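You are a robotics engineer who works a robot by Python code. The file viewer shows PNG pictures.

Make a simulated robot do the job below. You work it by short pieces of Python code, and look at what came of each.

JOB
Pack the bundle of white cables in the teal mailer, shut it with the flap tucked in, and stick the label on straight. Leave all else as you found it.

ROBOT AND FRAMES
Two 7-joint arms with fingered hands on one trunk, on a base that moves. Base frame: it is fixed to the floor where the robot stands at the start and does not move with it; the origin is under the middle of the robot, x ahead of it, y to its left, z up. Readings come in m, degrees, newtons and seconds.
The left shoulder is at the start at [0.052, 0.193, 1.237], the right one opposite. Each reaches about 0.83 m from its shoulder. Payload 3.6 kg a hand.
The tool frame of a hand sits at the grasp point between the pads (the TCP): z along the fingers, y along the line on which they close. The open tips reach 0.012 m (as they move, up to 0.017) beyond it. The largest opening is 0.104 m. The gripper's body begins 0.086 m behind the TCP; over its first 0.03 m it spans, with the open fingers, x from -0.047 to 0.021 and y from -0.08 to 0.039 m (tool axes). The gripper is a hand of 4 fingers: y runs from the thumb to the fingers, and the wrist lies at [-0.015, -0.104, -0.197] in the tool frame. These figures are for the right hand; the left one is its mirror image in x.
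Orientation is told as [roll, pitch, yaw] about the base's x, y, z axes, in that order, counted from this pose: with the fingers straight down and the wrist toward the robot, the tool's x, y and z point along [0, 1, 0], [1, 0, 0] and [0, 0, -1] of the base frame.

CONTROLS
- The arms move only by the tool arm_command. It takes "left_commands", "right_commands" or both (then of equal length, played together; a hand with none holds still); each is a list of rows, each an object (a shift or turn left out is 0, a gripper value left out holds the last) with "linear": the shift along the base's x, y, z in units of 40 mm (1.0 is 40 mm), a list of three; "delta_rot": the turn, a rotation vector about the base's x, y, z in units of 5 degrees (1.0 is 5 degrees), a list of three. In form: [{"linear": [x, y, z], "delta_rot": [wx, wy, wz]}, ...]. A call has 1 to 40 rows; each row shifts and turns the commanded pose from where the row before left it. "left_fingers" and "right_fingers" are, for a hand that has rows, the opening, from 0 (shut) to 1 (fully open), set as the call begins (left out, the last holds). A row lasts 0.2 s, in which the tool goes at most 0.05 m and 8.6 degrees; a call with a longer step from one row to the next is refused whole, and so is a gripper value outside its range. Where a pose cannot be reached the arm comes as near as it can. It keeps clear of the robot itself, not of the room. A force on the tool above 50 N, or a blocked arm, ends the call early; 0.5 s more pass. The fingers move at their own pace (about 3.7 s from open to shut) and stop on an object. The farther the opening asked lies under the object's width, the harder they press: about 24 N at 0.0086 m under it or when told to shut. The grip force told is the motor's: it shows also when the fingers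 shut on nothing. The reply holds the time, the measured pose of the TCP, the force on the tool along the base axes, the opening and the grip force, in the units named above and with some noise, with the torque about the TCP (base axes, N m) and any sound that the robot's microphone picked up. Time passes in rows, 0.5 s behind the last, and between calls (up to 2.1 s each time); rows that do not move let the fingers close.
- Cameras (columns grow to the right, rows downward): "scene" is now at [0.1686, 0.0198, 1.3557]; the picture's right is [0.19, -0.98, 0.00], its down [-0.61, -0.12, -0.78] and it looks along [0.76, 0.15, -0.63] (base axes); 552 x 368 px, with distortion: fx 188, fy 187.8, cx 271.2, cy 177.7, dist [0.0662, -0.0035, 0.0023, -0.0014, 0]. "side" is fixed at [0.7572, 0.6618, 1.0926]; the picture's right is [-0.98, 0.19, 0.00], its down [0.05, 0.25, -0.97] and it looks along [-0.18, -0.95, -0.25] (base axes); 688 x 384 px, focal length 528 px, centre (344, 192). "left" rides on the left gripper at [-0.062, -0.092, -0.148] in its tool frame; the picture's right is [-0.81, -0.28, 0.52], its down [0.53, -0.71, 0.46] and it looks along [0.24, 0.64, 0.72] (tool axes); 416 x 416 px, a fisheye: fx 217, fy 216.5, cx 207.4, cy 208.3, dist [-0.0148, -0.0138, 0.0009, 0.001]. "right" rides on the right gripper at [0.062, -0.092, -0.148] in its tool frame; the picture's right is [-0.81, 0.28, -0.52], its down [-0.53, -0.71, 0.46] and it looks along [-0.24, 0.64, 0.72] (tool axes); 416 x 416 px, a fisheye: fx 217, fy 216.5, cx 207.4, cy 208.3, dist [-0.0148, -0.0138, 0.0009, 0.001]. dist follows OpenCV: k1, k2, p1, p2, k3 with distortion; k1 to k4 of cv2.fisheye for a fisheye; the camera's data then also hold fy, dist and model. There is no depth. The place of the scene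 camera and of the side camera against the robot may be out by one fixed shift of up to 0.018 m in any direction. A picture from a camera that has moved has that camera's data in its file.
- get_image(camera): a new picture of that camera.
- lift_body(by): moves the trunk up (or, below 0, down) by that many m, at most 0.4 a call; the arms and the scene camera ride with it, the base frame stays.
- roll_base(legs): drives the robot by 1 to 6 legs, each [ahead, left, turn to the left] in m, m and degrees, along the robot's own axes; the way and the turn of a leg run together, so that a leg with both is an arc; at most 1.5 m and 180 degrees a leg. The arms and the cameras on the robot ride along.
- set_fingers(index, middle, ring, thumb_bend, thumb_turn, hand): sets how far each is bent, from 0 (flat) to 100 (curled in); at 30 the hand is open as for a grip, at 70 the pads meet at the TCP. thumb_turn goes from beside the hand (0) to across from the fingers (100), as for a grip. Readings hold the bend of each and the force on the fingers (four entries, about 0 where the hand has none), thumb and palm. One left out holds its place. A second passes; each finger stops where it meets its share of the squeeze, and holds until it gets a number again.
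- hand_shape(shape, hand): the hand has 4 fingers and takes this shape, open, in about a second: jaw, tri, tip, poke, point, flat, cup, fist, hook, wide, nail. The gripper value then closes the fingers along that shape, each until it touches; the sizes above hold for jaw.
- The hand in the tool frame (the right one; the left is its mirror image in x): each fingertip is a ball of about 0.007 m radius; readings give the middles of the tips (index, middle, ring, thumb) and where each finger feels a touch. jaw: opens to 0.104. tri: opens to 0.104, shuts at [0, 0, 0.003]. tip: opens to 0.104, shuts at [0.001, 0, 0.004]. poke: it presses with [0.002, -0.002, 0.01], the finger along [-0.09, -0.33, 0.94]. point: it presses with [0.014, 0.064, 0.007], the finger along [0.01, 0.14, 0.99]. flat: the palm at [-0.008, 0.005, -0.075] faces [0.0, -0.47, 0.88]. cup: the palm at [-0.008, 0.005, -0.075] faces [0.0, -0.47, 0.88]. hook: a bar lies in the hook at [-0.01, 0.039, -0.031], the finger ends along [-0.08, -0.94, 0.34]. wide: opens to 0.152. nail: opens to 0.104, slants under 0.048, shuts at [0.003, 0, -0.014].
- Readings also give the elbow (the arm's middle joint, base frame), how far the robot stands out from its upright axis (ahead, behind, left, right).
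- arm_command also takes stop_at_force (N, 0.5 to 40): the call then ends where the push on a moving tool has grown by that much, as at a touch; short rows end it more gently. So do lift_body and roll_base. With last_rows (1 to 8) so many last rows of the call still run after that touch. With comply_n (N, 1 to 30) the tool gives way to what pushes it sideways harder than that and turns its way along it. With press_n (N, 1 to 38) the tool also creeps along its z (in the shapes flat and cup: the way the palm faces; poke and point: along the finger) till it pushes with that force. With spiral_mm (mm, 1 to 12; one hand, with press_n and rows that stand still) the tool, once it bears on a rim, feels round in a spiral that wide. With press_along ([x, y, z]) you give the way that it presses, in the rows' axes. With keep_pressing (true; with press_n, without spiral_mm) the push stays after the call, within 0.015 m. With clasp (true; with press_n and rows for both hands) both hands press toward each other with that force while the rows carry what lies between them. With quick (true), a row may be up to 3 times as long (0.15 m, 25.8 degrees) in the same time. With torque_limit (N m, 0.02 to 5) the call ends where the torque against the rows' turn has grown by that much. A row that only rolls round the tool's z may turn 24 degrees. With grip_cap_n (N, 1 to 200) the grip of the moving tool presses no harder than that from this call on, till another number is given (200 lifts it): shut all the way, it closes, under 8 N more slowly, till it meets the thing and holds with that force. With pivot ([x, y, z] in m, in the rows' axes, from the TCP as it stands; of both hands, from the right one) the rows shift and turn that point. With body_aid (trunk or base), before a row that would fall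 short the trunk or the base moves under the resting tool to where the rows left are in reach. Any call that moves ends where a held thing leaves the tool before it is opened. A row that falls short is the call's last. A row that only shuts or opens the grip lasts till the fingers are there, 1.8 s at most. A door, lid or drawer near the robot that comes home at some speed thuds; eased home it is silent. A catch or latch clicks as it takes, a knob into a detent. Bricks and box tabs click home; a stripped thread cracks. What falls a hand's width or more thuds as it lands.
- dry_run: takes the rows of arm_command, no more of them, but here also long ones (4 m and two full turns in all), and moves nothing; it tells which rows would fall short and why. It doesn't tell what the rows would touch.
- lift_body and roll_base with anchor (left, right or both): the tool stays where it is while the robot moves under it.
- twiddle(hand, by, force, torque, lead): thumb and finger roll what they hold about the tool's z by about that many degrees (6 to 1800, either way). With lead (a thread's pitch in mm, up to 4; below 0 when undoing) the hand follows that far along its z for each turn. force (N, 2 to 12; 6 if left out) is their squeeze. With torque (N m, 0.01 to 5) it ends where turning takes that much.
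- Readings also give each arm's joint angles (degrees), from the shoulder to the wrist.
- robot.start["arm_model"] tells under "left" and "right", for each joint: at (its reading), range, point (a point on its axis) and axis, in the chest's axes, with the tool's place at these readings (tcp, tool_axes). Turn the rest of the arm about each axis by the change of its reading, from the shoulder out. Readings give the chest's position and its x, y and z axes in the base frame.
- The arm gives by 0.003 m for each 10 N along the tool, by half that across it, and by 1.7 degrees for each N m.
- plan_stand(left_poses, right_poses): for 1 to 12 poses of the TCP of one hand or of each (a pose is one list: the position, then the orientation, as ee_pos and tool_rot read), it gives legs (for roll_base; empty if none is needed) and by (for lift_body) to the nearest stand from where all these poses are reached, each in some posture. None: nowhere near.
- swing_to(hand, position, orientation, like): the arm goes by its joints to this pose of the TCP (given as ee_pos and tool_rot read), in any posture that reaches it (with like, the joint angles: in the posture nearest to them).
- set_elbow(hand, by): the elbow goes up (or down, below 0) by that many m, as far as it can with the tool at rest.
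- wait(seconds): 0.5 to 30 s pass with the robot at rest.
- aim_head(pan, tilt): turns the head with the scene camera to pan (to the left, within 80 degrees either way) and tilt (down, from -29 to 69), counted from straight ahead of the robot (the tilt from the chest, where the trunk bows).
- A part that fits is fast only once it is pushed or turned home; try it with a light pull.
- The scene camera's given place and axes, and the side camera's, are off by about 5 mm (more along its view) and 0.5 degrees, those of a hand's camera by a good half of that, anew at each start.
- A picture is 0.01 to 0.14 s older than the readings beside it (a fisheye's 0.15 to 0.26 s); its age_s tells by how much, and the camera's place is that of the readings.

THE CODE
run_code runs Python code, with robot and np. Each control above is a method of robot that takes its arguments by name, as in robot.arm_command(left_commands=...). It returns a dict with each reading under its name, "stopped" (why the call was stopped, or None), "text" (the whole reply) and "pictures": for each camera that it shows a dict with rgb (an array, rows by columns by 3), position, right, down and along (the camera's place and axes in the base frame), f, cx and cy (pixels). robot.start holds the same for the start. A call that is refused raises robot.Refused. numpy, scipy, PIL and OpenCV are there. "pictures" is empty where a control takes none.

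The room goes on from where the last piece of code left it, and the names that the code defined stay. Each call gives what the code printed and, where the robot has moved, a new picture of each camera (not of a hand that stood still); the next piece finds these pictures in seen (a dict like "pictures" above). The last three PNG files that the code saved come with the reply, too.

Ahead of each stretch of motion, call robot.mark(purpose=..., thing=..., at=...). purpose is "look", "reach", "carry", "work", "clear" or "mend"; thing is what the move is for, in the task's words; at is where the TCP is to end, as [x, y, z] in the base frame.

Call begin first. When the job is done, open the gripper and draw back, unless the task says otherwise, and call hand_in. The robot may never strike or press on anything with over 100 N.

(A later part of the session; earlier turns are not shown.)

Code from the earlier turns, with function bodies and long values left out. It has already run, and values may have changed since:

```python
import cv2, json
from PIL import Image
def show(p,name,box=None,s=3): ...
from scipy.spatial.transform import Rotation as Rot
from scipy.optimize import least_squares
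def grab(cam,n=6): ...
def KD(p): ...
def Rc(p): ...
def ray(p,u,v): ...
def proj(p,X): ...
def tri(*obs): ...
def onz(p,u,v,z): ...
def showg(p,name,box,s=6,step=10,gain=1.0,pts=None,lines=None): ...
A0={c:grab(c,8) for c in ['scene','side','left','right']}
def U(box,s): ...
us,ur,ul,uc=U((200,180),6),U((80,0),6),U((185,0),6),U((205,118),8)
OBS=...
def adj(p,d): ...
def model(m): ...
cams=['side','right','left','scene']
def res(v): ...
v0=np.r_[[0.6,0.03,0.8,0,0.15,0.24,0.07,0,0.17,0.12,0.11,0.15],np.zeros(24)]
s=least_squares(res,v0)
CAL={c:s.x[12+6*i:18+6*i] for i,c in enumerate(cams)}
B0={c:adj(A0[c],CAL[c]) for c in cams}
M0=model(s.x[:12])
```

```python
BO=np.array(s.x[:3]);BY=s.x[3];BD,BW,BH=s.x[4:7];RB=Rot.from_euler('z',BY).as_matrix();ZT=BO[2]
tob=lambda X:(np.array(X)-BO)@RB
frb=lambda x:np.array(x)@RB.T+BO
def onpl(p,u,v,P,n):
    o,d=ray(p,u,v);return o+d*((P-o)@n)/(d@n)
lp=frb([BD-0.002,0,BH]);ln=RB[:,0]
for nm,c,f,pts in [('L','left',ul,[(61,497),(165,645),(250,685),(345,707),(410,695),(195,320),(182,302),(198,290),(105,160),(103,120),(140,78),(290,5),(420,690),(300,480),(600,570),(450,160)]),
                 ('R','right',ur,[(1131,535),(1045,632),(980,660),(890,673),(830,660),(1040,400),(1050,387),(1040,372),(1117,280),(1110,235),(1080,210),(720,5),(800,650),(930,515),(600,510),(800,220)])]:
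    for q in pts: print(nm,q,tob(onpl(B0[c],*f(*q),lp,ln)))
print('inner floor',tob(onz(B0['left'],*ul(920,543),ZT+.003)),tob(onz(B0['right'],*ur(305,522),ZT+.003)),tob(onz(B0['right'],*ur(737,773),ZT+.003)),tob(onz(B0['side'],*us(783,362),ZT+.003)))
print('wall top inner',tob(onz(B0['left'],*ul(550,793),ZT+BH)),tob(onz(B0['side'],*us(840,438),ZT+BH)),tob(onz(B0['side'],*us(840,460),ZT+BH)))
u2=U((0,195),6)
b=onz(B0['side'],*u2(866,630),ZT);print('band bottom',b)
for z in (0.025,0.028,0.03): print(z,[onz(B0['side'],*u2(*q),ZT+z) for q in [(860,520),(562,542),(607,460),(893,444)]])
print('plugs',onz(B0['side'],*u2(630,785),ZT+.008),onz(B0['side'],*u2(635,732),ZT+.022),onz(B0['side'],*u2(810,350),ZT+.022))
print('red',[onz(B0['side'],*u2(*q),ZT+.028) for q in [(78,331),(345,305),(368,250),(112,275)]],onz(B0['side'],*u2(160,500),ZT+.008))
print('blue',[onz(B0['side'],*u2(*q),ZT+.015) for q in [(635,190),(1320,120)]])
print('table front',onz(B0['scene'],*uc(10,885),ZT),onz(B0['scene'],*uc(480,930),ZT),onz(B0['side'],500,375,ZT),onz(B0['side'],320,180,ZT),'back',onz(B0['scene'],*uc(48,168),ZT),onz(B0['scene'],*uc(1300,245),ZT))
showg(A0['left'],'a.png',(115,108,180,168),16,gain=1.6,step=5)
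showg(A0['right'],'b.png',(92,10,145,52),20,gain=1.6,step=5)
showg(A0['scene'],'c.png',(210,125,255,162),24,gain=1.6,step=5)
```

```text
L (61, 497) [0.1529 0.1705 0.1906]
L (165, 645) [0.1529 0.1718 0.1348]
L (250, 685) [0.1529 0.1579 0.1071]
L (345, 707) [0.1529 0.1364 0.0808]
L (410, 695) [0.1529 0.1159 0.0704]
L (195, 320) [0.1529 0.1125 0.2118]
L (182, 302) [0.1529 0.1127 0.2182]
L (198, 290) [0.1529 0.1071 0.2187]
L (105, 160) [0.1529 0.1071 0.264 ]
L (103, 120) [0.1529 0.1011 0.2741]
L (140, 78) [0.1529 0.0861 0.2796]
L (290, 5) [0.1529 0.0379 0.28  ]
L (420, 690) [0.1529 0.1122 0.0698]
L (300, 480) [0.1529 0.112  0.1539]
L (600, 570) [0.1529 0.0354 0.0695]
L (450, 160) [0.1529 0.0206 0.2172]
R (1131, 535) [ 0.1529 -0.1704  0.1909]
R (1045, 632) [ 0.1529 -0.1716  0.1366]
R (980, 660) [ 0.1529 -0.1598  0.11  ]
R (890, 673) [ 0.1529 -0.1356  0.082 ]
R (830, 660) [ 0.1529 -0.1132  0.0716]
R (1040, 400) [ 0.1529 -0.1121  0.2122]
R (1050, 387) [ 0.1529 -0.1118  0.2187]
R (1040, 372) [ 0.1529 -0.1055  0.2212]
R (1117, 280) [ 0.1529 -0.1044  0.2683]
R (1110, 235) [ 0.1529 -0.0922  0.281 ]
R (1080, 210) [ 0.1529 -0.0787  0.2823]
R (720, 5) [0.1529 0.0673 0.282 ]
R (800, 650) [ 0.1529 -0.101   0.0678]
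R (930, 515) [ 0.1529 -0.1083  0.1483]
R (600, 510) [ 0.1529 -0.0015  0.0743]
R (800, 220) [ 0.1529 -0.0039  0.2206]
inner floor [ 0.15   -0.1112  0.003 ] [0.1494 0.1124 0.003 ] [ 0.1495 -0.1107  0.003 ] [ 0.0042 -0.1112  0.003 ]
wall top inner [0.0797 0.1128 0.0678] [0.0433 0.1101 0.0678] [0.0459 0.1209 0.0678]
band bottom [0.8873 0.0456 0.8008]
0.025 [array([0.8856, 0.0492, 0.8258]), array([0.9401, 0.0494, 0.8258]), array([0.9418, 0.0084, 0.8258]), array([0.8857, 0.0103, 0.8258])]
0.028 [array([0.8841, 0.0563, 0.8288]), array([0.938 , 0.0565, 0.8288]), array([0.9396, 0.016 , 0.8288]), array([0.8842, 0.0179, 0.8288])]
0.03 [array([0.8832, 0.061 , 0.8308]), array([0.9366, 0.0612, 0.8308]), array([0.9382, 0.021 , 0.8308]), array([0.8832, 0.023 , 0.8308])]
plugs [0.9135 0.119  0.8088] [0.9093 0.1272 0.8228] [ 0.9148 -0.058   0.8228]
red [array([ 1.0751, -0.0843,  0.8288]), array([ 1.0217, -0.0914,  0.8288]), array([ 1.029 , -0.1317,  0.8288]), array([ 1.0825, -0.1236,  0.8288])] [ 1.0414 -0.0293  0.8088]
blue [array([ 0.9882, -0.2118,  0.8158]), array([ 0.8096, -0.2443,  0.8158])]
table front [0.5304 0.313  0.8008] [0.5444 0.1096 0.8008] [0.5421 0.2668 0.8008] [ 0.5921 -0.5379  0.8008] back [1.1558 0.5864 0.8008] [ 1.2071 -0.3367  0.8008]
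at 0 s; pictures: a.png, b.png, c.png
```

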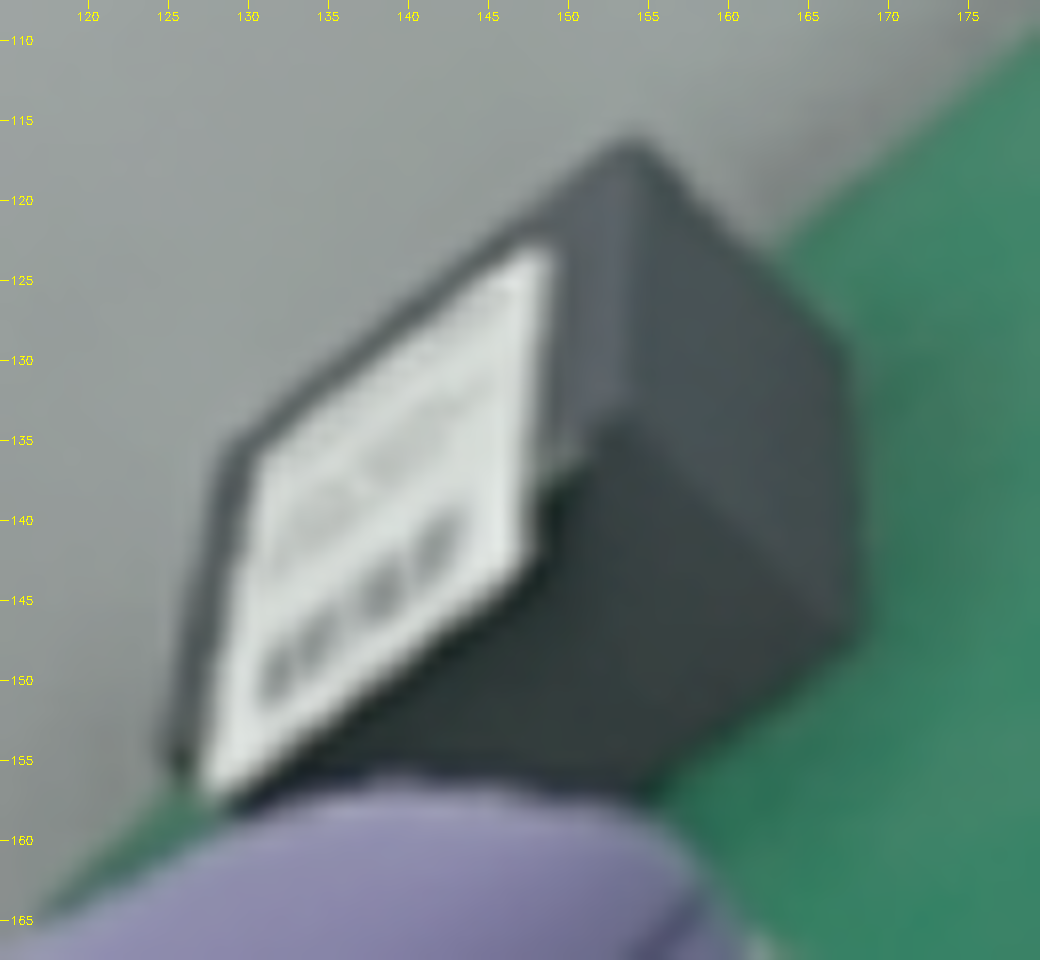

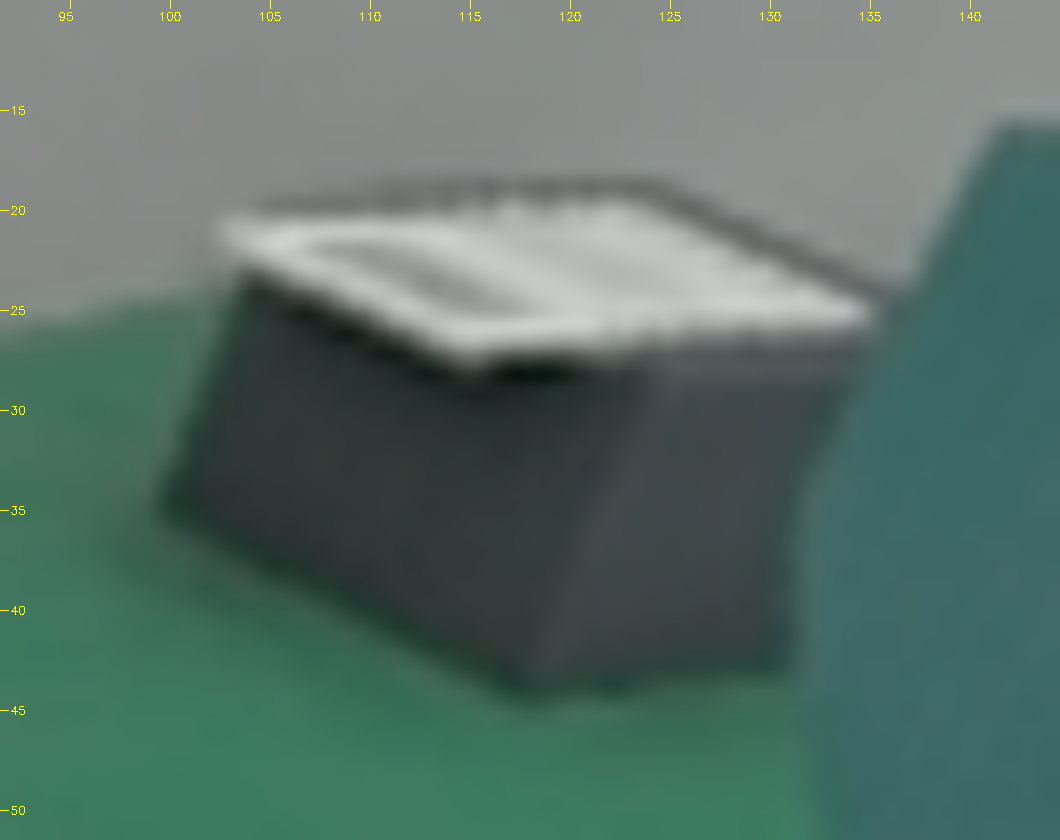

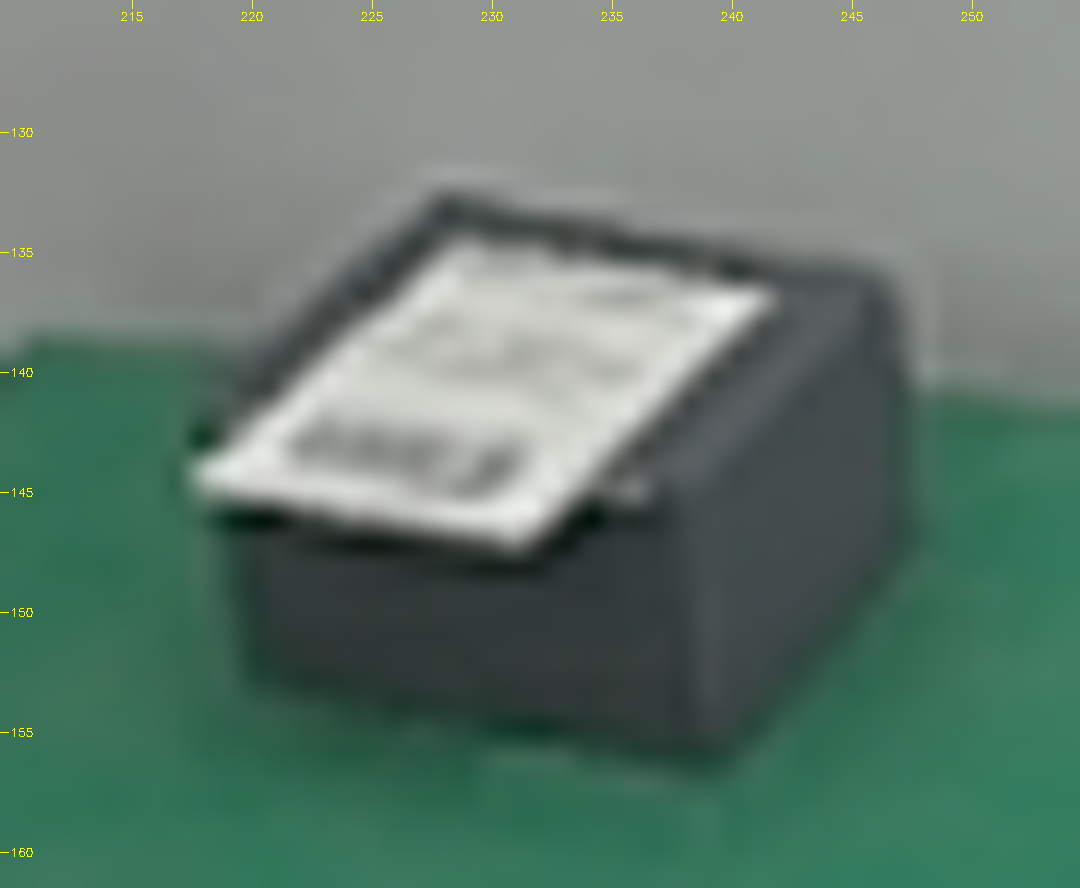

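```python
fl,fr,fc=U((115,108),16),U((92,10),20),U((210,125),24)
LAB={}
for n,a,b,c in [('NL',(203,812),(205,225),(178,485)),('NR',(535,565),(465,368),(530,550)),('FR',(553,232),(890,318),(785,290)),('FL',(252,460),(620,195),(455,238)),('blkFRB',(868,640),(530,708),(725,775)),('blkBRB',(848,350),None,(920,535)),('blkFLB',None,(157,512),(245,680)),('blkFRT',(620,420),(650,355),(680,490))]:
    o=[(B0[k],*f(*q)) for k,f,q in [('left',fl,a),('right',fr,b),('scene',fc,c)] if q]
    LAB[n]=tri(*o)[0];print(n,tri(*o))
```

```text
NL (array([0.967 , 0.4464, 0.8741]), [0.0025, 0.0015, 0.0024])
NR (array([0.9621, 0.3684, 0.8689]), [0.0019, 0.0006, 0.002])
FR (array([1.07  , 0.3492, 0.8766]), [0.0014, 0.0017, 0.0024])
FL (array([1.0797, 0.43  , 0.8776]), [0.001, 0.0016, 0.0017])
blkFRB (array([0.9917, 0.3438, 0.7987]), [0.0012, 0.0004, 0.0015])
blkBRB (array([1.0954, 0.329 , 0.803 ]), [0.0016, 0.0016])
blkFLB (array([1.018 , 0.4702, 0.7941]), [0.0005, 0.0005])
blkFRT (array([0.9777, 0.3417, 0.8767]), [0.0037, 0.0019, 0.0019])
at 0 s; pictures: none, as the robot has not moved
```

```python
AM=robot.start['arm_model'];ST=robot.start
R0=np.array([[0,1,0],[1,0,0],[0,0,-1.]]).T
def rpy2R(r): return Rot.from_euler('xyz',r,degrees=True).as_matrix()@R0
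def R2rpy(R): return Rot.from_matrix(R@R0.T).as_euler('xyz',degrees=True)
def chest(st): return np.array(st['chest position']),np.array(st['chest axes']).T
def rod(a,t):
    K=np.array([[0,-a[2],a[1]],[a[2],0,-a[0]],[-a[1],a[0],0]]);return np.eye(3)+np.sin(t)*K+(1-np.cos(t))*K@K
AMn={h:dict(at=np.array(AM[h]['at']),pt=np.array(AM[h]['point']),ax=np.array(AM[h]['axis'])/np.linalg.norm(AM[h]['axis'],axis=1)[:,None],tcp=np.array(AM[h]['tcp']),T=np.array(AM[h]['tool_axes']).T,rg=np.array(AM[h]['range'])) for h in ('left','right')}
def fk(h,q,ch):
    m=AMn[h];R=ch[1].copy();t=ch[0].copy();pts=[]
    for i in range(7):
        p=m['pt'][i];pts.append(R@p+t);Ri=rod(m['ax'][i],np.radians(q[i]-m['at'][i]))
        t=t+R@(p-Ri@p);R=R@Ri
    return R@m['tcp']+t,R@m['T'],np.array(pts)
for h in ('left','right'):
    p,R,pts=fk(h,ST[h+'_joint angles'],chest(ST));print(p,R2rpy(R));print(pts);print((pts[-2:]-p)@R,np.linalg.norm(pts[3]-pts[1]),np.linalg.norm(pts[5]-pts[3]))
L=[];PT=[]
for h in ('left','right'):
    p,R,pts=fk(h,ST[h+'_joint angles'],chest(ST));L.append(np.vstack([pts[3:],p]));PT+=list(np.array(ST[h+'_fingertips'])@R.T+p)+[A0[h]['position']]
showg(B0['side'],'a.png',(400,0,688,384),3,step=20,gain=1.7,pts=PT,lines=L)
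showg(B0['scene'],'b.png',(0,100,552,368),3,step=20,gain=1.7,pts=PT,lines=L)
showg(B0['right'],'c.png',(0,0,416,416),3,step=20,gain=1.7,pts=PT[5:9])
```

```text
[0.5218 0.2529 0.9582] [-0.0811  0.0346  0.0027]
[[0.0515 0.1247 1.2381]
 [0.0515 0.1927 1.2381]
 [0.0852 0.2246 1.1568]
 [0.1908 0.2986 0.9782]
 [0.277  0.2952 1.0219]
 [0.4176 0.2682 1.1555]
 [0.4506 0.2681 1.1115]]
[[ 0.015  -0.1044 -0.1972]
 [ 0.015  -0.0713 -0.1533]] 0.3133476744167928 0.2894207624408717
[ 0.3901 -0.1564  0.9541] [-0.0184 -0.0176 -0.0071]
[[ 0.0515 -0.1245  1.2381]
 [ 0.0515 -0.1925  1.2381]
 [ 0.0632 -0.2252  1.1512]
 [ 0.1185 -0.294   0.9493]
 [ 0.1886 -0.255   1.0032]
 [ 0.2856 -0.1712  1.1513]
 [ 0.3187 -0.1712  1.1074]]
[[-0.0149 -0.1044 -0.1972]
 [-0.0149 -0.0713 -0.1533]] 0.31335556165648015 0.28942979573600636
at 0 s; pictures: a.png, b.png, c.png
```

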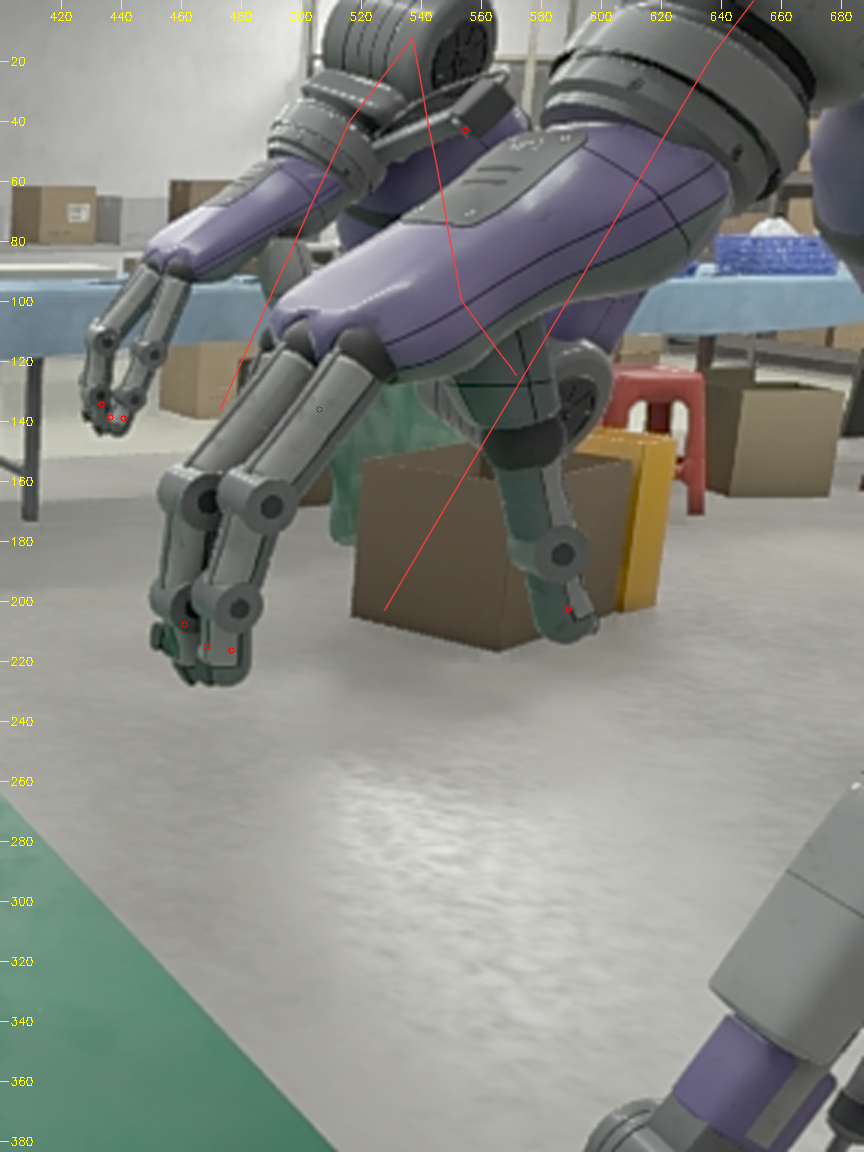

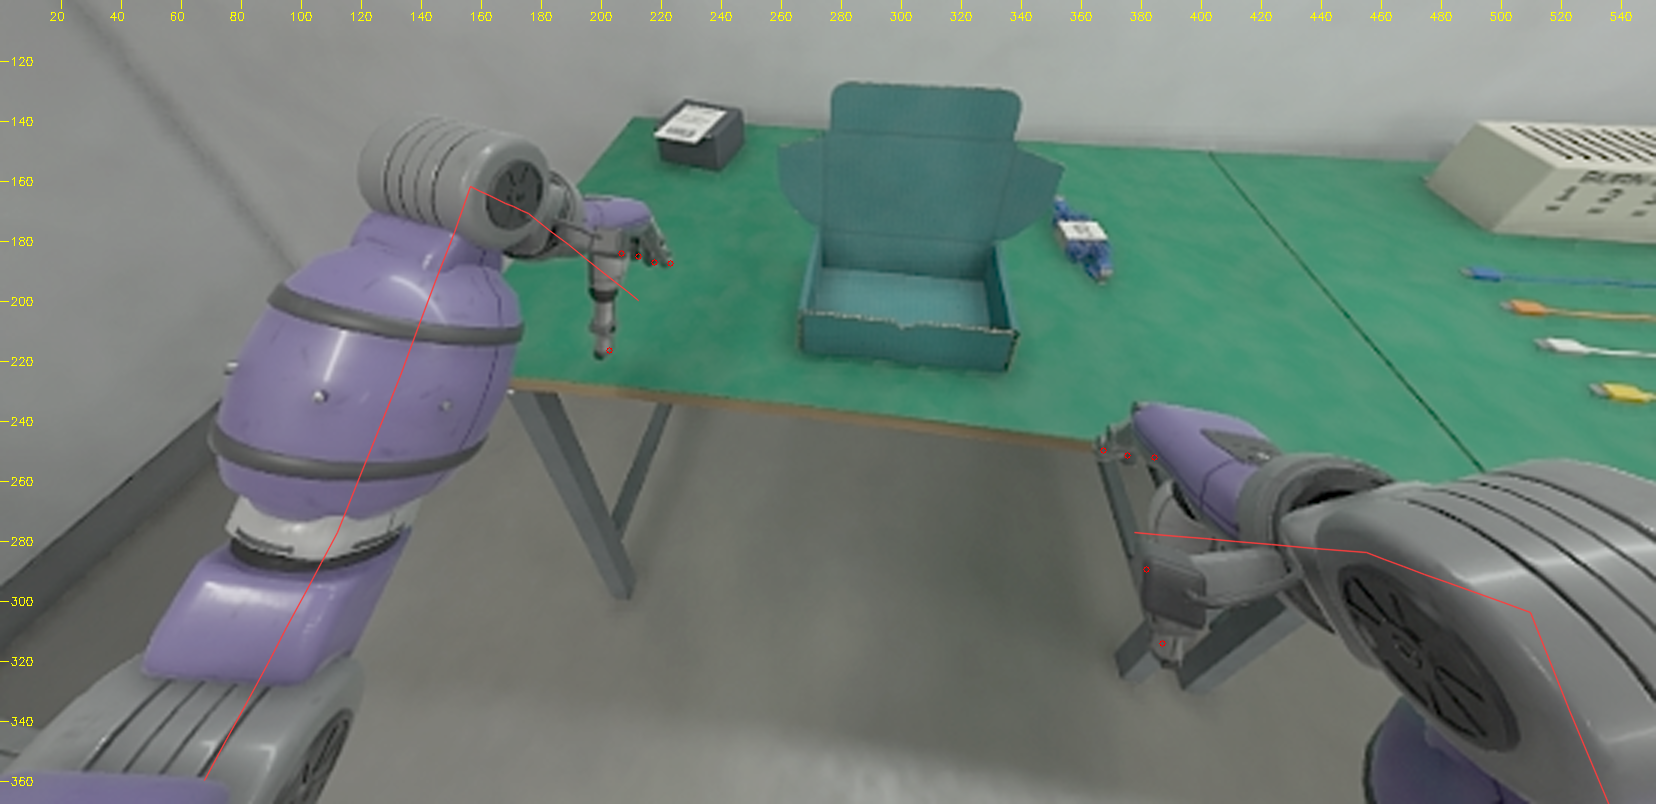

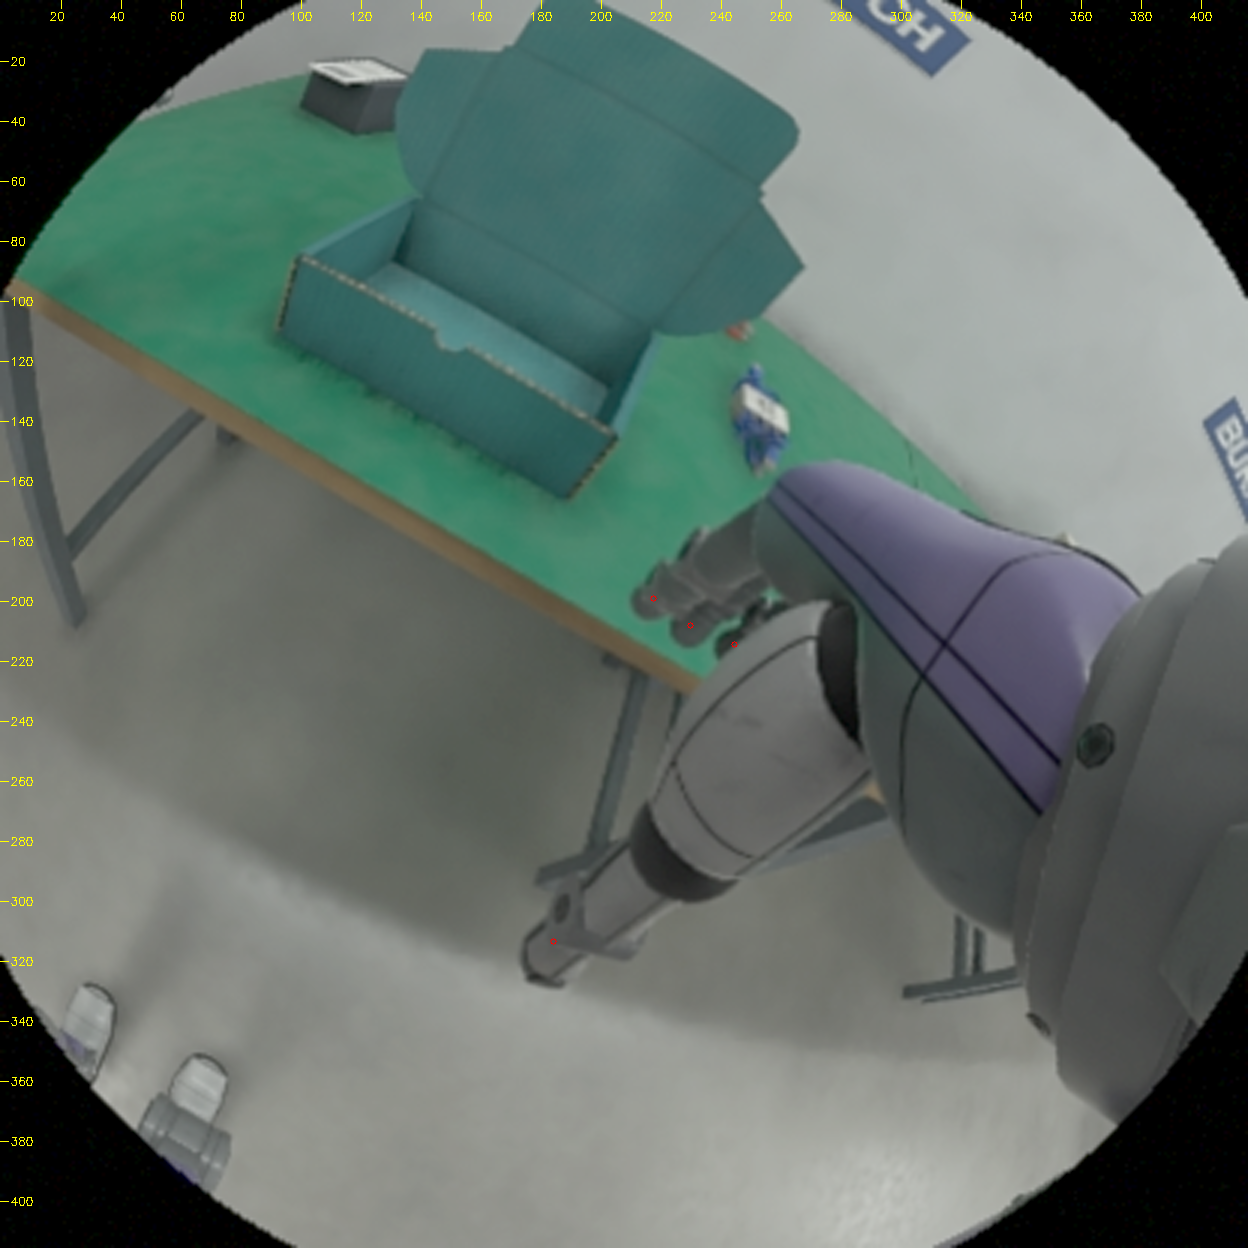

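```python
p,R=np.array(ST['left_ee_pos']),rpy2R(ST['left_tool_rot']);u3=U((400,0),3)
for n,q,x in [('rMCP',(360,355),.036),('rPIP',(272,506),.038),('rDIP',(240,608),.036),('rtip',(230,665),.028),('mMCP',(300,345),.013),('mPIP',(205,500),.018),('mDIP',(188,608),.018),('mtip',(200,665),.011),('tbase',(505,330),0),('tMCP',(527,440),0),('tIP',(563,553),0.006),('ttip',(563,618),0),('flange',(670,140),.015),('fl1',(548,110),.015),('fl2',(790,200),.015),('back',(450,180),.015),('palm',(600,290),.04)]:
    X=onpl(B0['side'],*u3(*q),p+R[:,0]*x,R[:,0]);print(n,(X-p)@R)
u4=U((0,100),3);u5=U((0,0),3)
print('left wall',onz(B0['scene'],*u4(0,630),0),onz(B0['scene'],*u4(210,440),0),'leg',onz(B0['scene'],*u4(625,600),0),onz(B0['scene'],*u4(1128,680),0),'toes',onz(B0['right'],*u5(90,985),0.03),onz(B0['right'],*u5(205,1055),0.03))
r=robot.dry_run(left_commands=[{'linear':[3,0,0],'delta_rot':[-6,0,0]}]);print(r)
print(robot.plan_stand(left_poses=[[0.912,0.035,0.817,-30,10,-10]]))
```

```text
rMCP [ 0.036   0.0356 -0.0797]
rPIP [ 0.038   0.0574 -0.0423]
rDIP [ 0.036   0.0633 -0.0153]
rtip [0.028  0.0613 0.0026]
mMCP [ 0.013   0.0403 -0.0799]
mPIP [ 0.018   0.0667 -0.0402]
mDIP [ 0.018   0.0697 -0.0108]
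mtip [0.011  0.0621 0.0079]
tbase [-0.     -0.0276 -0.0815]
tMCP [-0.     -0.0381 -0.0501]
tIP [ 0.006  -0.0495 -0.0179]
ttip [-0.     -0.0563  0.0036]
flange [ 0.015  -0.0603 -0.1324]
fl1 [ 0.015  -0.0234 -0.1398]
fl2 [ 0.015  -0.0994 -0.1168]
back [ 0.015   0.0026 -0.1222]
palm [ 0.04   -0.0265 -0.0953]
left wall [0.3514 1.638  0.    ] [0.7383 1.6668 0.    ] leg [0.5639 0.4915 0.    ] [ 0.6275 -0.4924  0.    ] toes [0.0817 0.1205 0.03  ] [ 0.0892 -0.085   0.03  ]
{'stopped': None, 'text': 'every row is in reach\nleft fingertips at the last pose, as now bent (base frame): [[0.7, 0.247, 0.957], [0.701, 0.261, 0.948], [0.702, 0.277, 0.943], [0.583, 0.252, 0.955]]', 'every row is in reach': '', 'left fingertips at the last pose, as now bent (base frame)': [[0.7, 0.247, 0.957], [0.701, 0.261, 0.948], [0.702, 0.277, 0.943], [0.583, 0.252, 0.955]], 'pictures': {}}
{'stopped': None, 'text': 'legs: [[0.3, 0.0, 0.0]]\nby: -0.2', 'legs': [[0.3, 0.0, 0.0]], 'by': -0.2, 'pictures': {}}
at 0 s; pictures: scene, side
```

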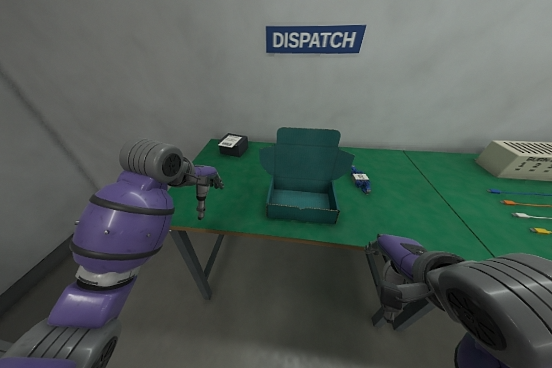

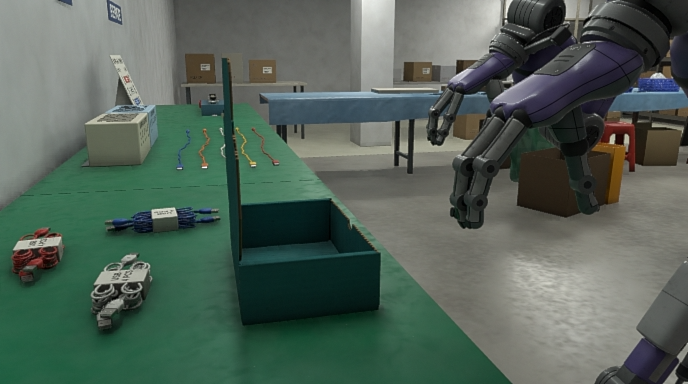

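```python
def basech(bx,by,byaw,dz=0):
    c,C=chest(ST);Rz=Rot.from_euler('z',byaw,degrees=True).as_matrix()
    return Rz@c+[bx,by,dz],Rz@C
def swivel(h,pts):
    S,E,W=pts[1],pts[3],pts[5];a=(W-S)/np.linalg.norm(W-S);d=np.array([0,0,-1.]);d=d-a*(a@d);d/=np.linalg.norm(d)
    o=np.cross(a,d)*(1 if h=='left' else -1);e=E-S
    return np.degrees(np.arctan2(e@o,e@d))
def ik(h,p,R,ch,q0,sw=None,wq=0.0):
    rg=AMn[h]['rg']
    def f(q):
        P,Q,pts=fk(h,q,ch);r=np.r_[(P-p)*1000,np.degrees(Rot.from_matrix(Q@R.T).as_rotvec())*2]
        return np.r_[r,(swivel(h,pts)-sw)*0.1] if sw is not None else np.r_[r,(q-q0)*0.02]
    so=least_squares(f,np.clip(q0,rg[:,0]+2.1,rg[:,1]-2.1),bounds=(rg[:,0]+2,rg[:,1]-2),max_nfev=60,xtol=1e-5,ftol=1e-5)
    return so.x,np.linalg.norm(so.fun[:6])
def handcaps(h,w=0.104,tips=None):
    # capsules in the tool frame (left), mirrored for right
    C=[]
    T=np.array([[-0.006,w/2+.007,.004],[0.011,w/2+.007,.004],[0.028,w/2+.008,0],[0,-w/2-.008,.003]]) if tips is None else np.array(tips)*([1,1,1] if h=='left' else [-1,1,1])
    for i,(mx,my) in enumerate([(-0.009,0.036),(0.013,0.038),(0.036,0.034)]):
        m=np.array([mx,my,-0.081]);t=T[i];d=t-m;Ld=np.linalg.norm(d);n=np.array([0,d[2],-d[1]])/Ld
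        b=np.sqrt(max(0.0465**2-(Ld/2)**2,1e-6));pip=m+d*0.5+n*b;dip=(pip+t)/2+d*0.05+n*0.005
        C+=[(m,pip,.0095,'f'),(pip,dip,.0085,'f'),(dip,t,.0075,'ft')]
    tb=np.array([0,-0.028,-0.083]);t=T[3];d=t-tb;n=np.array([0,-d[2],d[1]])/np.linalg.norm(d)
    C+=[(tb,tb+d*.4,.014,'t'),(tb+d*.4,tb+d*.78+n*.002,.0105,'t'),(tb+d*.78+n*.002,t,.008,'tt')]
    for x0,x1 in[(-.008,0.0),(0.013,.015),(.035,.03)]: C.append((np.array([x0,.03,-.086]),np.array([x1,-.04,-.115]),.016,'p'))
    C+=[(np.array([.015,-.06,-.133]),np.array([.015,-.068,-.146]),.04,'fl'),(np.array([-.062,-.094,-.15]),np.array([-.066,-.108,-.167]),.02,'cam'),(np.array([-.062,-.1,-.16]),np.array([0,-.065,-.14]),.012,'cam')]
    if h=='right': C=[(a*[-1,1,1],b*[-1,1,1],r,n) for a,b,r,n in C]
    return C
def armcaps(h,q,ch,w=0.104,tips=None):
    p,R,pts=fk(h,q,ch);C=[(R@a+p,R@b+p,r,n) for a,b,r,n in handcaps(h,w,tips)]
    d=pts[5]-pts[4]
    C+=[(pts[5],pts[5],.05,'wr'),(pts[4],pts[4]+d*.5,.058,'fa'),(pts[4]+d*.5,pts[5],.04,'fa2'),(pts[3],pts[4],.052,'el'),(pts[1],pts[3],.06,'ua')]
    return C
def capd(C,P):
    best=(9,None)
    for a,b,r,n in C:
        d=b-a;t=np.clip((P-a)@d/(d@d+1e-12),0,1);m=np.linalg.norm(P-a-t[:,None]*d,axis=1).min()-r
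        if m<best[0]:best=(round(float(m),4),n)
    return best
from matplotlib.path import Path as _P
```

```text
Traceback (most recent call last):
  File "code9", line 41, in <module>
    from matplotlib.path import Path as _P
ModuleNotFoundError: No module named 'matplotlib'
at 0 s; pictures: none, as the robot has not moved
```

```python
LL=0.150;FL=0.062;HY=0.109;HX=BD-0.002;HZ=BH+0.002
WS=[0.002,0.012,0.04,0.066,0.122,0.143];WD=[0.003,0.026,0.05,0.062,0.062,0.003]
def lidframe(th):  # th: lid opening angle in deg (0 shut, 90 upright); returns along-lid dir, inward normal (box frame)
    t=np.radians(th);return np.array([-np.cos(t),0,np.sin(t)]),np.array([-np.sin(t),0,-np.cos(t)])
def lidpt(th,s_,y,n_=0):
    a,n=lidframe(th);return np.array([HX,y,HZ])+a*s_+n*n_
def wingpt(th,wa,side,s_,d,off=0):
    w=np.radians(wa);return lidpt(th,s_,side*(HY+d*np.cos(w)+off*np.sin(w)),d*np.sin(w)-off*np.cos(w))
def flappt(th,fa,y,d,off=0):
    f=np.radians(fa);return lidpt(th,LL+d*np.cos(f)+off*np.sin(f),y,d*np.sin(f)-off*np.cos(f))
def boxparts(th=90,wl=0,wr=0,fa=0,st=0.008):
    g=lambda a,b:np.linspace(a,b,max(2,int(abs(b-a)/st)+1))
    P={'lid':[lidpt(th,a,y) for a in g(0,LL) for y in g(-.112,.112)],'flap':[flappt(th,fa,y,d) for d in g(0,FL) for y in g(-.107,.107)]}
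    for nm,sd,wa in(('wl',1,wl),('wr',-1,wr)): P[nm]=[wingpt(th,wa,sd,a,d) for a in list(g(.002,.143))+[.122] for d in g(0,np.interp(a,WS,WD))]
    P['base']=[[x,y,z] for z in g(0,BH) for x in (0,BD) for y in g(-BW/2,BW/2)]+[[x,y,z] for z in g(0,BH) for y in (-BW/2,-.111,.111,BW/2) for x in g(0,BD)]
    return {k:frb(np.array(v)) for k,v in P.items()}
def boxlines(th=90,wl=0,wr=0,fa=0):
    h=BW/2;L=[[[0,h,z],[0,-h,z],[BD,-h,z],[BD,h,z],[0,h,z]] for z in(0,BH)]+[[[x,y,0],[x,y,BH]] for x in(0,BD) for y in(h,-h)]
    L.append([lidpt(th,0,.112),lidpt(th,LL,.112),lidpt(th,LL,-.112),lidpt(th,0,-.112)])
    L.append([flappt(th,fa,y,d) for y,d in[(.107,0),(.107,.045),(.101,.057),(.088,FL),(-.088,FL),(-.101,.057),(-.107,.045),(-.107,0)]])
    for sd,wa in((1,wl),(-1,wr)):L.append([wingpt(th,wa,sd,a,d) for a,d in zip(WS,WD)])
    return [frb(np.array(l)) for l in L]
OB=np.vstack(list(boxparts().values()))
BUN=np.array([0.912,0.032,ZT+0.016])
import time;t0=time.time()
for base in [(0.3,0.1,0),(0.36,0.1,0),(0.36,0.2,0),(0.32,0.15,-15),(0.33,0.22,-20)]:
    ch=basech(*base)
    for rpy in [(-20,10,0),(-30,10,0),(-30,20,0),(-20,20,-10),(-30,15,-12),(-20,10,-25)]:
        out=[];q=np.array([80,0,0,50,0,-60,0.])
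        for sw in (15,40,65,90):
            q,e=ik('left',BUN,rpy2R(rpy),ch,q,sw)
            out.append((round(e,1),capd(armcaps('left',q,ch,0.08),OB)))
        print(base,rpy,out,q.round(0))
print(time.time()-t0)
```

```text
(0.3, 0.1, 0) (-20, 10, 0) [(np.float64(0.0), (-0.0383, 'fa')), (np.float64(0.0), (-0.0361, 'fa')), (np.float64(0.0), (-0.021, 'fa')), (np.float64(0.0), (-0.0037, 'fa'))] [ 90.   6. -98.  51.  64. -39.  66.]
(0.3, 0.1, 0) (-30, 10, 0) [(np.float64(0.0), (-0.0377, 'fa')), (np.float64(0.0), (-0.0325, 'fa')), (np.float64(0.0), (-0.0195, 'fa')), (np.float64(0.0), (-0.0055, 'fa'))] [ 88.  10. -97.  53.  69. -30.  66.]
(0.3, 0.1, 0) (-30, 20, 0) [(np.float64(0.0), (-0.0357, 'fa')), (np.float64(0.0), (-0.0242, 'fa')), (np.float64(0.0), (-0.0098, 'fa')), (np.float64(0.0), (0.0037, 'fa'))] [ 89.   3. -96.  37.  93. -38.  45.]
(0.3, 0.1, 0) (-20, 20, -10) [(np.float64(1.7), (-0.0126, 'fa')), (np.float64(1.7), (-0.0097, 'fa')), (np.float64(1.7), (-0.0066, 'fa')), (np.float64(1.7), (-0.0057, 'fa'))] [  91.  -12. -104.   11.  110.  -47.   16.]
(0.3, 0.1, 0) (-30, 15, -12) [(np.float64(0.0), (-0.0305, 'fa')), (np.float64(0.0), (-0.0191, 'fa')), (np.float64(0.0), (-0.0066, 'fa')), (np.float64(0.0), (0.0044, 'fa'))] [ 89.   1. -96.  31. 106. -38.  20.]
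(0.3, 0.1, 0) (-20, 10, -25) [(np.float64(0.0), (-0.0232, 'fa')), (np.float64(0.0), (-0.0141, 'fa')), (np.float64(0.0), (-0.003, 'fa')), (np.float64(0.0), (0.0072, 'fa'))] [ 90.  -2. -96.  27. 104. -40.   3.]
(0.36, 0.1, 0) (-20, 10, 0) [(np.float64(0.0), (-0.0481, 'fa')), (np.float64(0.0), (-0.0436, 'fa')), (np.float64(0.0), (-0.0176, 'fa')), (np.float64(0.0), (0.0072, 'fa'))] [  90.   14. -100.   73.   49.  -45.   86.]
(0.36, 0.1, 0) (-30, 10, 0) [(np.float64(0.0), (-0.0387, 'fa')), (np.float64(0.0), (-0.0249, 'fa')), (np.float64(0.0), (-0.0083, 'fa')), (np.float64(0.0), (0.0085, 'fa'))] [ 87.  18. -99.  75.  48. -35.  90.]
(0.36, 0.1, 0) (-30, 20, 0) [(np.float64(0.0), (-0.0426, 'fa')), (np.float64(0.0), (-0.0181, 'fa')), (np.float64(0.0), (0.0038, 'fa')), (np.float64(0.0), (0.023, 'fa'))] [ 89.  15. -98.  66.  71. -38.  73.]
(0.36, 0.1, 0) (-20, 20, -10) [(np.float64(0.0), (-0.043, 'fa')), (np.float64(0.0), (-0.0167, 'fa')), (np.float64(0.0), (0.0109, 'fa')), (np.float64(0.0), (0.0333, 'fa'))] [ 91.   9. -98.  58.  78. -46.  52.]
(0.36, 0.1, 0) (-30, 15, -12) [(np.float64(0.0), (-0.0336, 'fa')), (np.float64(0.0), (-0.0099, 'fa')), (np.float64(0.0), (0.0104, 'fa')), (np.float64(0.0), (0.0277, 'fa'))] [ 88.  15. -97.  63.  79. -34.  51.]
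(0.36, 0.1, 0) (-20, 10, -25) [(np.float64(0.0), (-0.0432, 'fa')), (np.float64(0.0), (-0.0156, 'fa')), (np.float64(0.0), (0.0086, 'fa')), (np.float64(0.0), (0.0284, 'fa'))] [ 90.  13. -98.  62.  78. -37.  35.]
(0.36, 0.2, 0) (-20, 10, 0) [(np.float64(0.0), (-0.0448, 'fa')), (np.float64(0.0), (-0.0307, 'fa')), (np.float64(0.0), (-0.0107, 'fa')), (np.float64(0.0), (0.0081, 'fa'))] [  90.   -4. -103.   55.   53.  -44.   86.]
(0.36, 0.2, 0) (-30, 10, 0) [(np.float64(0.0), (-0.0309, 'fa')), (np.float64(0.0), (-0.0164, 'fa')), (np.float64(0.0), (-0.0016, 'fa')), (np.float64(0.0), (0.0114, 'fa'))] [  89.    1. -103.   60.   50.  -35.   94.]
(0.36, 0.2, 0) (-30, 20, 0) [(np.float64(0.0), (-0.0249, 'fa')), (np.float64(0.0), (-0.0064, 'fa')), (np.float64(0.0), (0.0103, 'fa')), (np.float64(0.0), (0.0243, 'fa'))] [  89.   -3. -101.   49.   75.  -37.   73.]
(0.36, 0.2, 0) (-20, 20, -10) [(np.float64(0.0), (-0.0122, 'fa')), (np.float64(0.0), (0.0014, 'fa')), (np.float64(0.0), (0.0166, 'fa')), (np.float64(0.0), (0.029, 'fa'))] [  90.  -12. -101.   32.   86.  -45.   46.]
(0.36, 0.2, 0) (-30, 15, -12) [(np.float64(0.0), (-0.0163, 'fa')), (np.float64(0.0), (0.0013, 'fa')), (np.float64(0.0), (0.0167, 'fa')), (np.float64(0.0), (0.029, 'fa'))] [  89.   -3. -101.   46.   83.  -33.   52.]
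(0.36, 0.2, 0) (-20, 10, -25) [(np.float64(0.0), (-0.0201, 'fa')), (np.float64(0.0), (-0.0021, 'fa')), (np.float64(0.0), (0.0143, 'fa')), (np.float64(0.0), (0.0277, 'fa'))] [  90.   -6. -101.   42.   84.  -36.   33.]
(0.32, 0.15, -15) (-20, 10, 0) [(np.float64(0.0), (-0.0518, 'fa')), (np.float64(0.0), (-0.0392, 'fa')), (np.float64(0.0), (-0.0138, 'fa')), (np.float64(0.0), (0.0099, 'fa'))] [ 88.  24. -95.  71.  48. -46.  89.]
(0.32, 0.15, -15) (-30, 10, 0) [(np.float64(0.0), (-0.0366, 'fa')), (np.float64(0.0), (-0.0204, 'fa')), (np.float64(0.0), (-0.0038, 'fa')), (np.float64(0.0), (0.0122, 'fa'))] [ 86.  28. -94.  74.  45. -36.  95.]
(0.32, 0.15, -15) (-30, 20, 0) [(np.float64(0.0), (-0.0361, 'fa')), (np.float64(0.0), (-0.0122, 'fa')), (np.float64(0.0), (0.0089, 'fa')), (np.float64(0.0), (0.0271, 'fa'))] [ 87.  25. -93.  65.  68. -38.  77.]
(0.32, 0.15, -15) (-20, 20, -10) [(np.float64(0.0), (-0.0379, 'fa')), (np.float64(0.0), (-0.0106, 'fa')), (np.float64(0.0), (0.0156, 'fa')), (np.float64(0.0), (0.0365, 'fa'))] [ 90.  19. -93.  56.  76. -46.  56.]
(0.32, 0.15, -15) (-30, 15, -12) [(np.float64(0.0), (-0.0267, 'fa')), (np.float64(0.0), (-0.0038, 'fa')), (np.float64(0.0), (0.0157, 'fa')), (np.float64(0.0), (0.0322, 'fa'))] [ 87.  25. -93.  63.  76. -34.  57.]
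(0.32, 0.15, -15) (-20, 10, -25) [(np.float64(0.0), (-0.0361, 'fa')), (np.float64(0.0), (-0.0094, 'fa')), (np.float64(0.0), (0.0135, 'fa')), (np.float64(0.0), (0.0321, 'fa'))] [ 88.  23. -93.  61.  76. -37.  40.]
(0.33, 0.22, -20) (-20, 10, 0) [(np.float64(0.0), (-0.053, 'fa')), (np.float64(0.0), (-0.0288, 'fa')), (np.float64(0.0), (-0.0051, 'fa')), (np.float64(0.0), (0.0162, 'fa'))] [ 89.  20. -96.  68.  46. -48.  96.]
(0.33, 0.22, -20) (-30, 10, 0) [(np.float64(0.0), (-0.0288, 'fa')), (np.float64(0.0), (-0.0105, 'fa')), (np.float64(0.0), (0.0059, 'fa')), (np.float64(0.0), (0.0178, 'wr'))] [ 86.  24. -96.  72.  41. -39. 104.]
(0.33, 0.22, -20) (-30, 20, 0) [(np.float64(0.0), (-0.0224, 'fa')), (np.float64(0.0), (0.0, 'fa')), (np.float64(0.0), (0.0199, 'fa')), (np.float64(0.0), (0.0362, 'fa'))] [ 88.  22. -94.  64.  63. -39.  87.]
(0.33, 0.22, -20) (-20, 20, -10) [(np.float64(0.0), (-0.0238, 'fa')), (np.float64(0.0), (0.0025, 'fa')), (np.float64(0.0), (0.0258, 'fa')), (np.float64(0.0), (0.0438, 'fa'))] [ 90.  16. -94.  54.  74. -46.  63.]
(0.33, 0.22, -20) (-30, 15, -12) [(np.float64(0.0), (-0.0128, 'fa')), (np.float64(0.0), (0.0087, 'fa')), (np.float64(0.0), (0.0273, 'fa')), (np.float64(0.0), (0.042, 'fa'))] [ 87.  22. -94.  62.  69. -34.  69.]
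(0.33, 0.22, -20) (-20, 10, -25) [(np.float64(0.0), (-0.0211, 'fa')), (np.float64(0.0), (0.0035, 'fa')), (np.float64(0.0), (0.0239, 'fa')), (np.float64(0.0), (0.0407, 'fa'))] [ 89.  20. -94.  59.  71. -37.  50.]
6.139387607574463
at 0 s; pictures: none, as the robot has not moved
```

```python
print('swivel now',[swivel(h,fk(h,ST[h+'_joint angles'],chest(ST))[2]) for h in('left','right')])
for base in [(0.34,0.26,-30),(0.37,0.3,-35),(0.37,0.36,-40)]:
    ch=basech(*base)
    for rpy in [(-20,5,-10),(-15,5,-20),(-20,5,-20),(-25,5,-20),(-15,5,-30),(-20,0,-30),(-30,5,-10)]:
        out=[];q=np.array([80,0,0,50,0,-60,0.])
        for sw in (30,50,70,90):
            q,e=ik('left',BUN,rpy2R(rpy),ch,q,sw)
            out.append((round(float(e),1),capd(armcaps('left',q,ch,0.08),OB)))
        print(base,rpy,out,q.round(0))
```

```text
swivel now [np.float64(18.99344281853533), np.float64(23.12591034993856)]
(0.34, 0.26, -30) (-20, 5, -10) [(0.0, (-0.0224, 'fa')), (0.0, (-0.0047, 'fa')), (0.0, (0.0118, 'fa')), (0.0, (0.0184, 'wr'))] [ 86.  30. -94.  77.  37. -47.  97.]
(0.34, 0.26, -30) (-15, 5, -20) [(0.0, (-0.0189, 'fa')), (0.0, (0.0005, 'fa')), (0.0, (0.0183, 'fa')), (0.0, (0.0226, 'cam'))] [ 87.  29. -93.  74.  44. -45.  80.]
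(0.34, 0.26, -30) (-20, 5, -20) [(0.0, (-0.0078, 'fa')), (0.0, (0.0101, 'fa')), (0.0, (0.0261, 'fa')), (0.0, (0.0288, 'cam'))] [ 86.  31. -93.  74.  45. -40.  81.]
(0.34, 0.26, -30) (-25, 5, -20) [(0.0, (0.0039, 'fa')), (0.0, (0.0206, 'fa')), (0.0, (0.0347, 'fa')), (0.0, (0.0351, 'cam'))] [ 84.  33. -92.  74.  46. -34.  82.]
(0.34, 0.26, -30) (-15, 5, -30) [(0.0, (-0.0048, 'fa')), (0.0, (0.0139, 'fa')), (0.0, (0.0271, 'cam')), (0.0, (0.0271, 'cam'))] [ 87.  30. -92.  71.  53. -39.  63.]
(0.34, 0.26, -30) (-20, 0, -30) [(0.0, (0.0051, 'fa')), (0.0, (0.0217, 'fa')), (0.0, (0.0224, 'cam')), (0.0, (0.0224, 'cam'))] [ 84.  33. -92.  74.  45. -32.  70.]
(0.34, 0.26, -30) (-30, 5, -10) [(0.0, (0.0024, 'fa')), (0.0, (0.0174, 'fa')), (0.0, (0.0241, 'wr')), (0.0, (0.0241, 'wr'))] [ 83.  34. -92.  78.  32. -36. 104.]
(0.37, 0.3, -35) (-20, 5, -10) [(0.0, (-0.0116, 'fa')), (0.0, (0.0064, 'fa')), (0.0, (0.0184, 'wr')), (0.0, (0.0184, 'wr'))] [ 86.  31. -95.  81.  33. -51. 106.]
(0.37, 0.3, -35) (-15, 5, -20) [(0.0, (-0.0075, 'fa')), (0.0, (0.0121, 'fa')), (0.0, (0.0226, 'cam')), (0.0, (0.0226, 'cam'))] [ 87.  30. -94.  78.  39. -49.  90.]
(0.37, 0.3, -35) (-20, 5, -20) [(0.0, (0.0037, 'fa')), (0.0, (0.022, 'fa')), (0.0, (0.0288, 'cam')), (0.0, (0.0288, 'cam'))] [ 85.  33. -93.  79.  38. -44.  92.]
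(0.37, 0.3, -35) (-25, 5, -20) [(0.0, (0.0153, 'fa')), (0.0, (0.0326, 'fa')), (0.0, (0.0351, 'cam')), (0.0, (0.0351, 'cam'))] [ 84.  35. -92.  80.  37. -39.  94.]
(0.37, 0.3, -35) (-15, 5, -30) [(0.0, (0.0068, 'fa')), (0.0, (0.026, 'fa')), (0.0, (0.0271, 'cam')), (0.0, (0.0271, 'cam'))] [ 86.  31. -93.  76.  46. -43.  74.]
(0.37, 0.3, -35) (-20, 0, -30) [(0.0, (0.0165, 'fa')), (0.0, (0.0224, 'cam')), (0.0, (0.0224, 'cam')), (0.0, (0.0224, 'cam'))] [ 84.  35. -92.  80.  36. -36.  83.]
(0.37, 0.3, -35) (-30, 5, -10) [(0.0, (0.0122, 'fa')), (0.0, (0.0241, 'wr')), (0.0, (0.0241, 'wr')), (0.0, (0.0241, 'wr'))] [ 83.  35. -93.  83.  26. -42. 114.]
(0.37, 0.36, -40) (-20, 5, -10) [(0.0, (-0.0065, 'fa')), (0.0, (0.0102, 'fa')), (0.0, (0.0184, 'wr')), (0.0, (0.0184, 'wr'))] [ 87.  27. -94.  73.  35. -51. 107.]
(0.37, 0.36, -40) (-15, 5, -20) [(0.0, (-0.0019, 'fa')), (0.0, (0.0161, 'fa')), (0.0, (0.0226, 'cam')), (0.0, (0.0226, 'cam'))] [ 88.  26. -94.  70.  41. -49.  90.]
(0.37, 0.36, -40) (-20, 5, -20) [(0.0, (0.0093, 'fa')), (0.0, (0.0262, 'fa')), (0.0, (0.0288, 'cam')), (0.0, (0.0288, 'cam'))] [ 86.  29. -93.  72.  40. -44.  93.]
(0.37, 0.36, -40) (-25, 5, -20) [(0.0, (0.0212, 'fa')), (0.0, (0.0351, 'cam')), (0.0, (0.0351, 'cam')), (0.0, (0.0351, 'cam'))] [ 85.  31. -92.  73.  39. -39.  96.]
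(0.37, 0.36, -40) (-15, 5, -30) [(0.0, (0.0126, 'fa')), (0.0, (0.0271, 'cam')), (0.0, (0.0271, 'cam')), (0.0, (0.0271, 'cam'))] [ 87.  28. -93.  68.  48. -43.  75.]
(0.37, 0.36, -40) (-20, 0, -30) [(0.0, (0.0224, 'cam')), (0.0, (0.0224, 'cam')), (0.0, (0.0224, 'cam')), (0.0, (0.0224, 'cam'))] [ 85.  31. -92.  73.  37. -37.  85.]
(0.37, 0.36, -40) (-30, 5, -10) [(0.0, (0.0176, 'fa')), (0.0, (0.0241, 'wr')), (0.0, (0.0241, 'wr')), (0.0, (0.0241, 'wr'))] [ 84.  31. -93.  76.  28. -43. 116.]
at 0 s; pictures: none, as the robot has not moved
```

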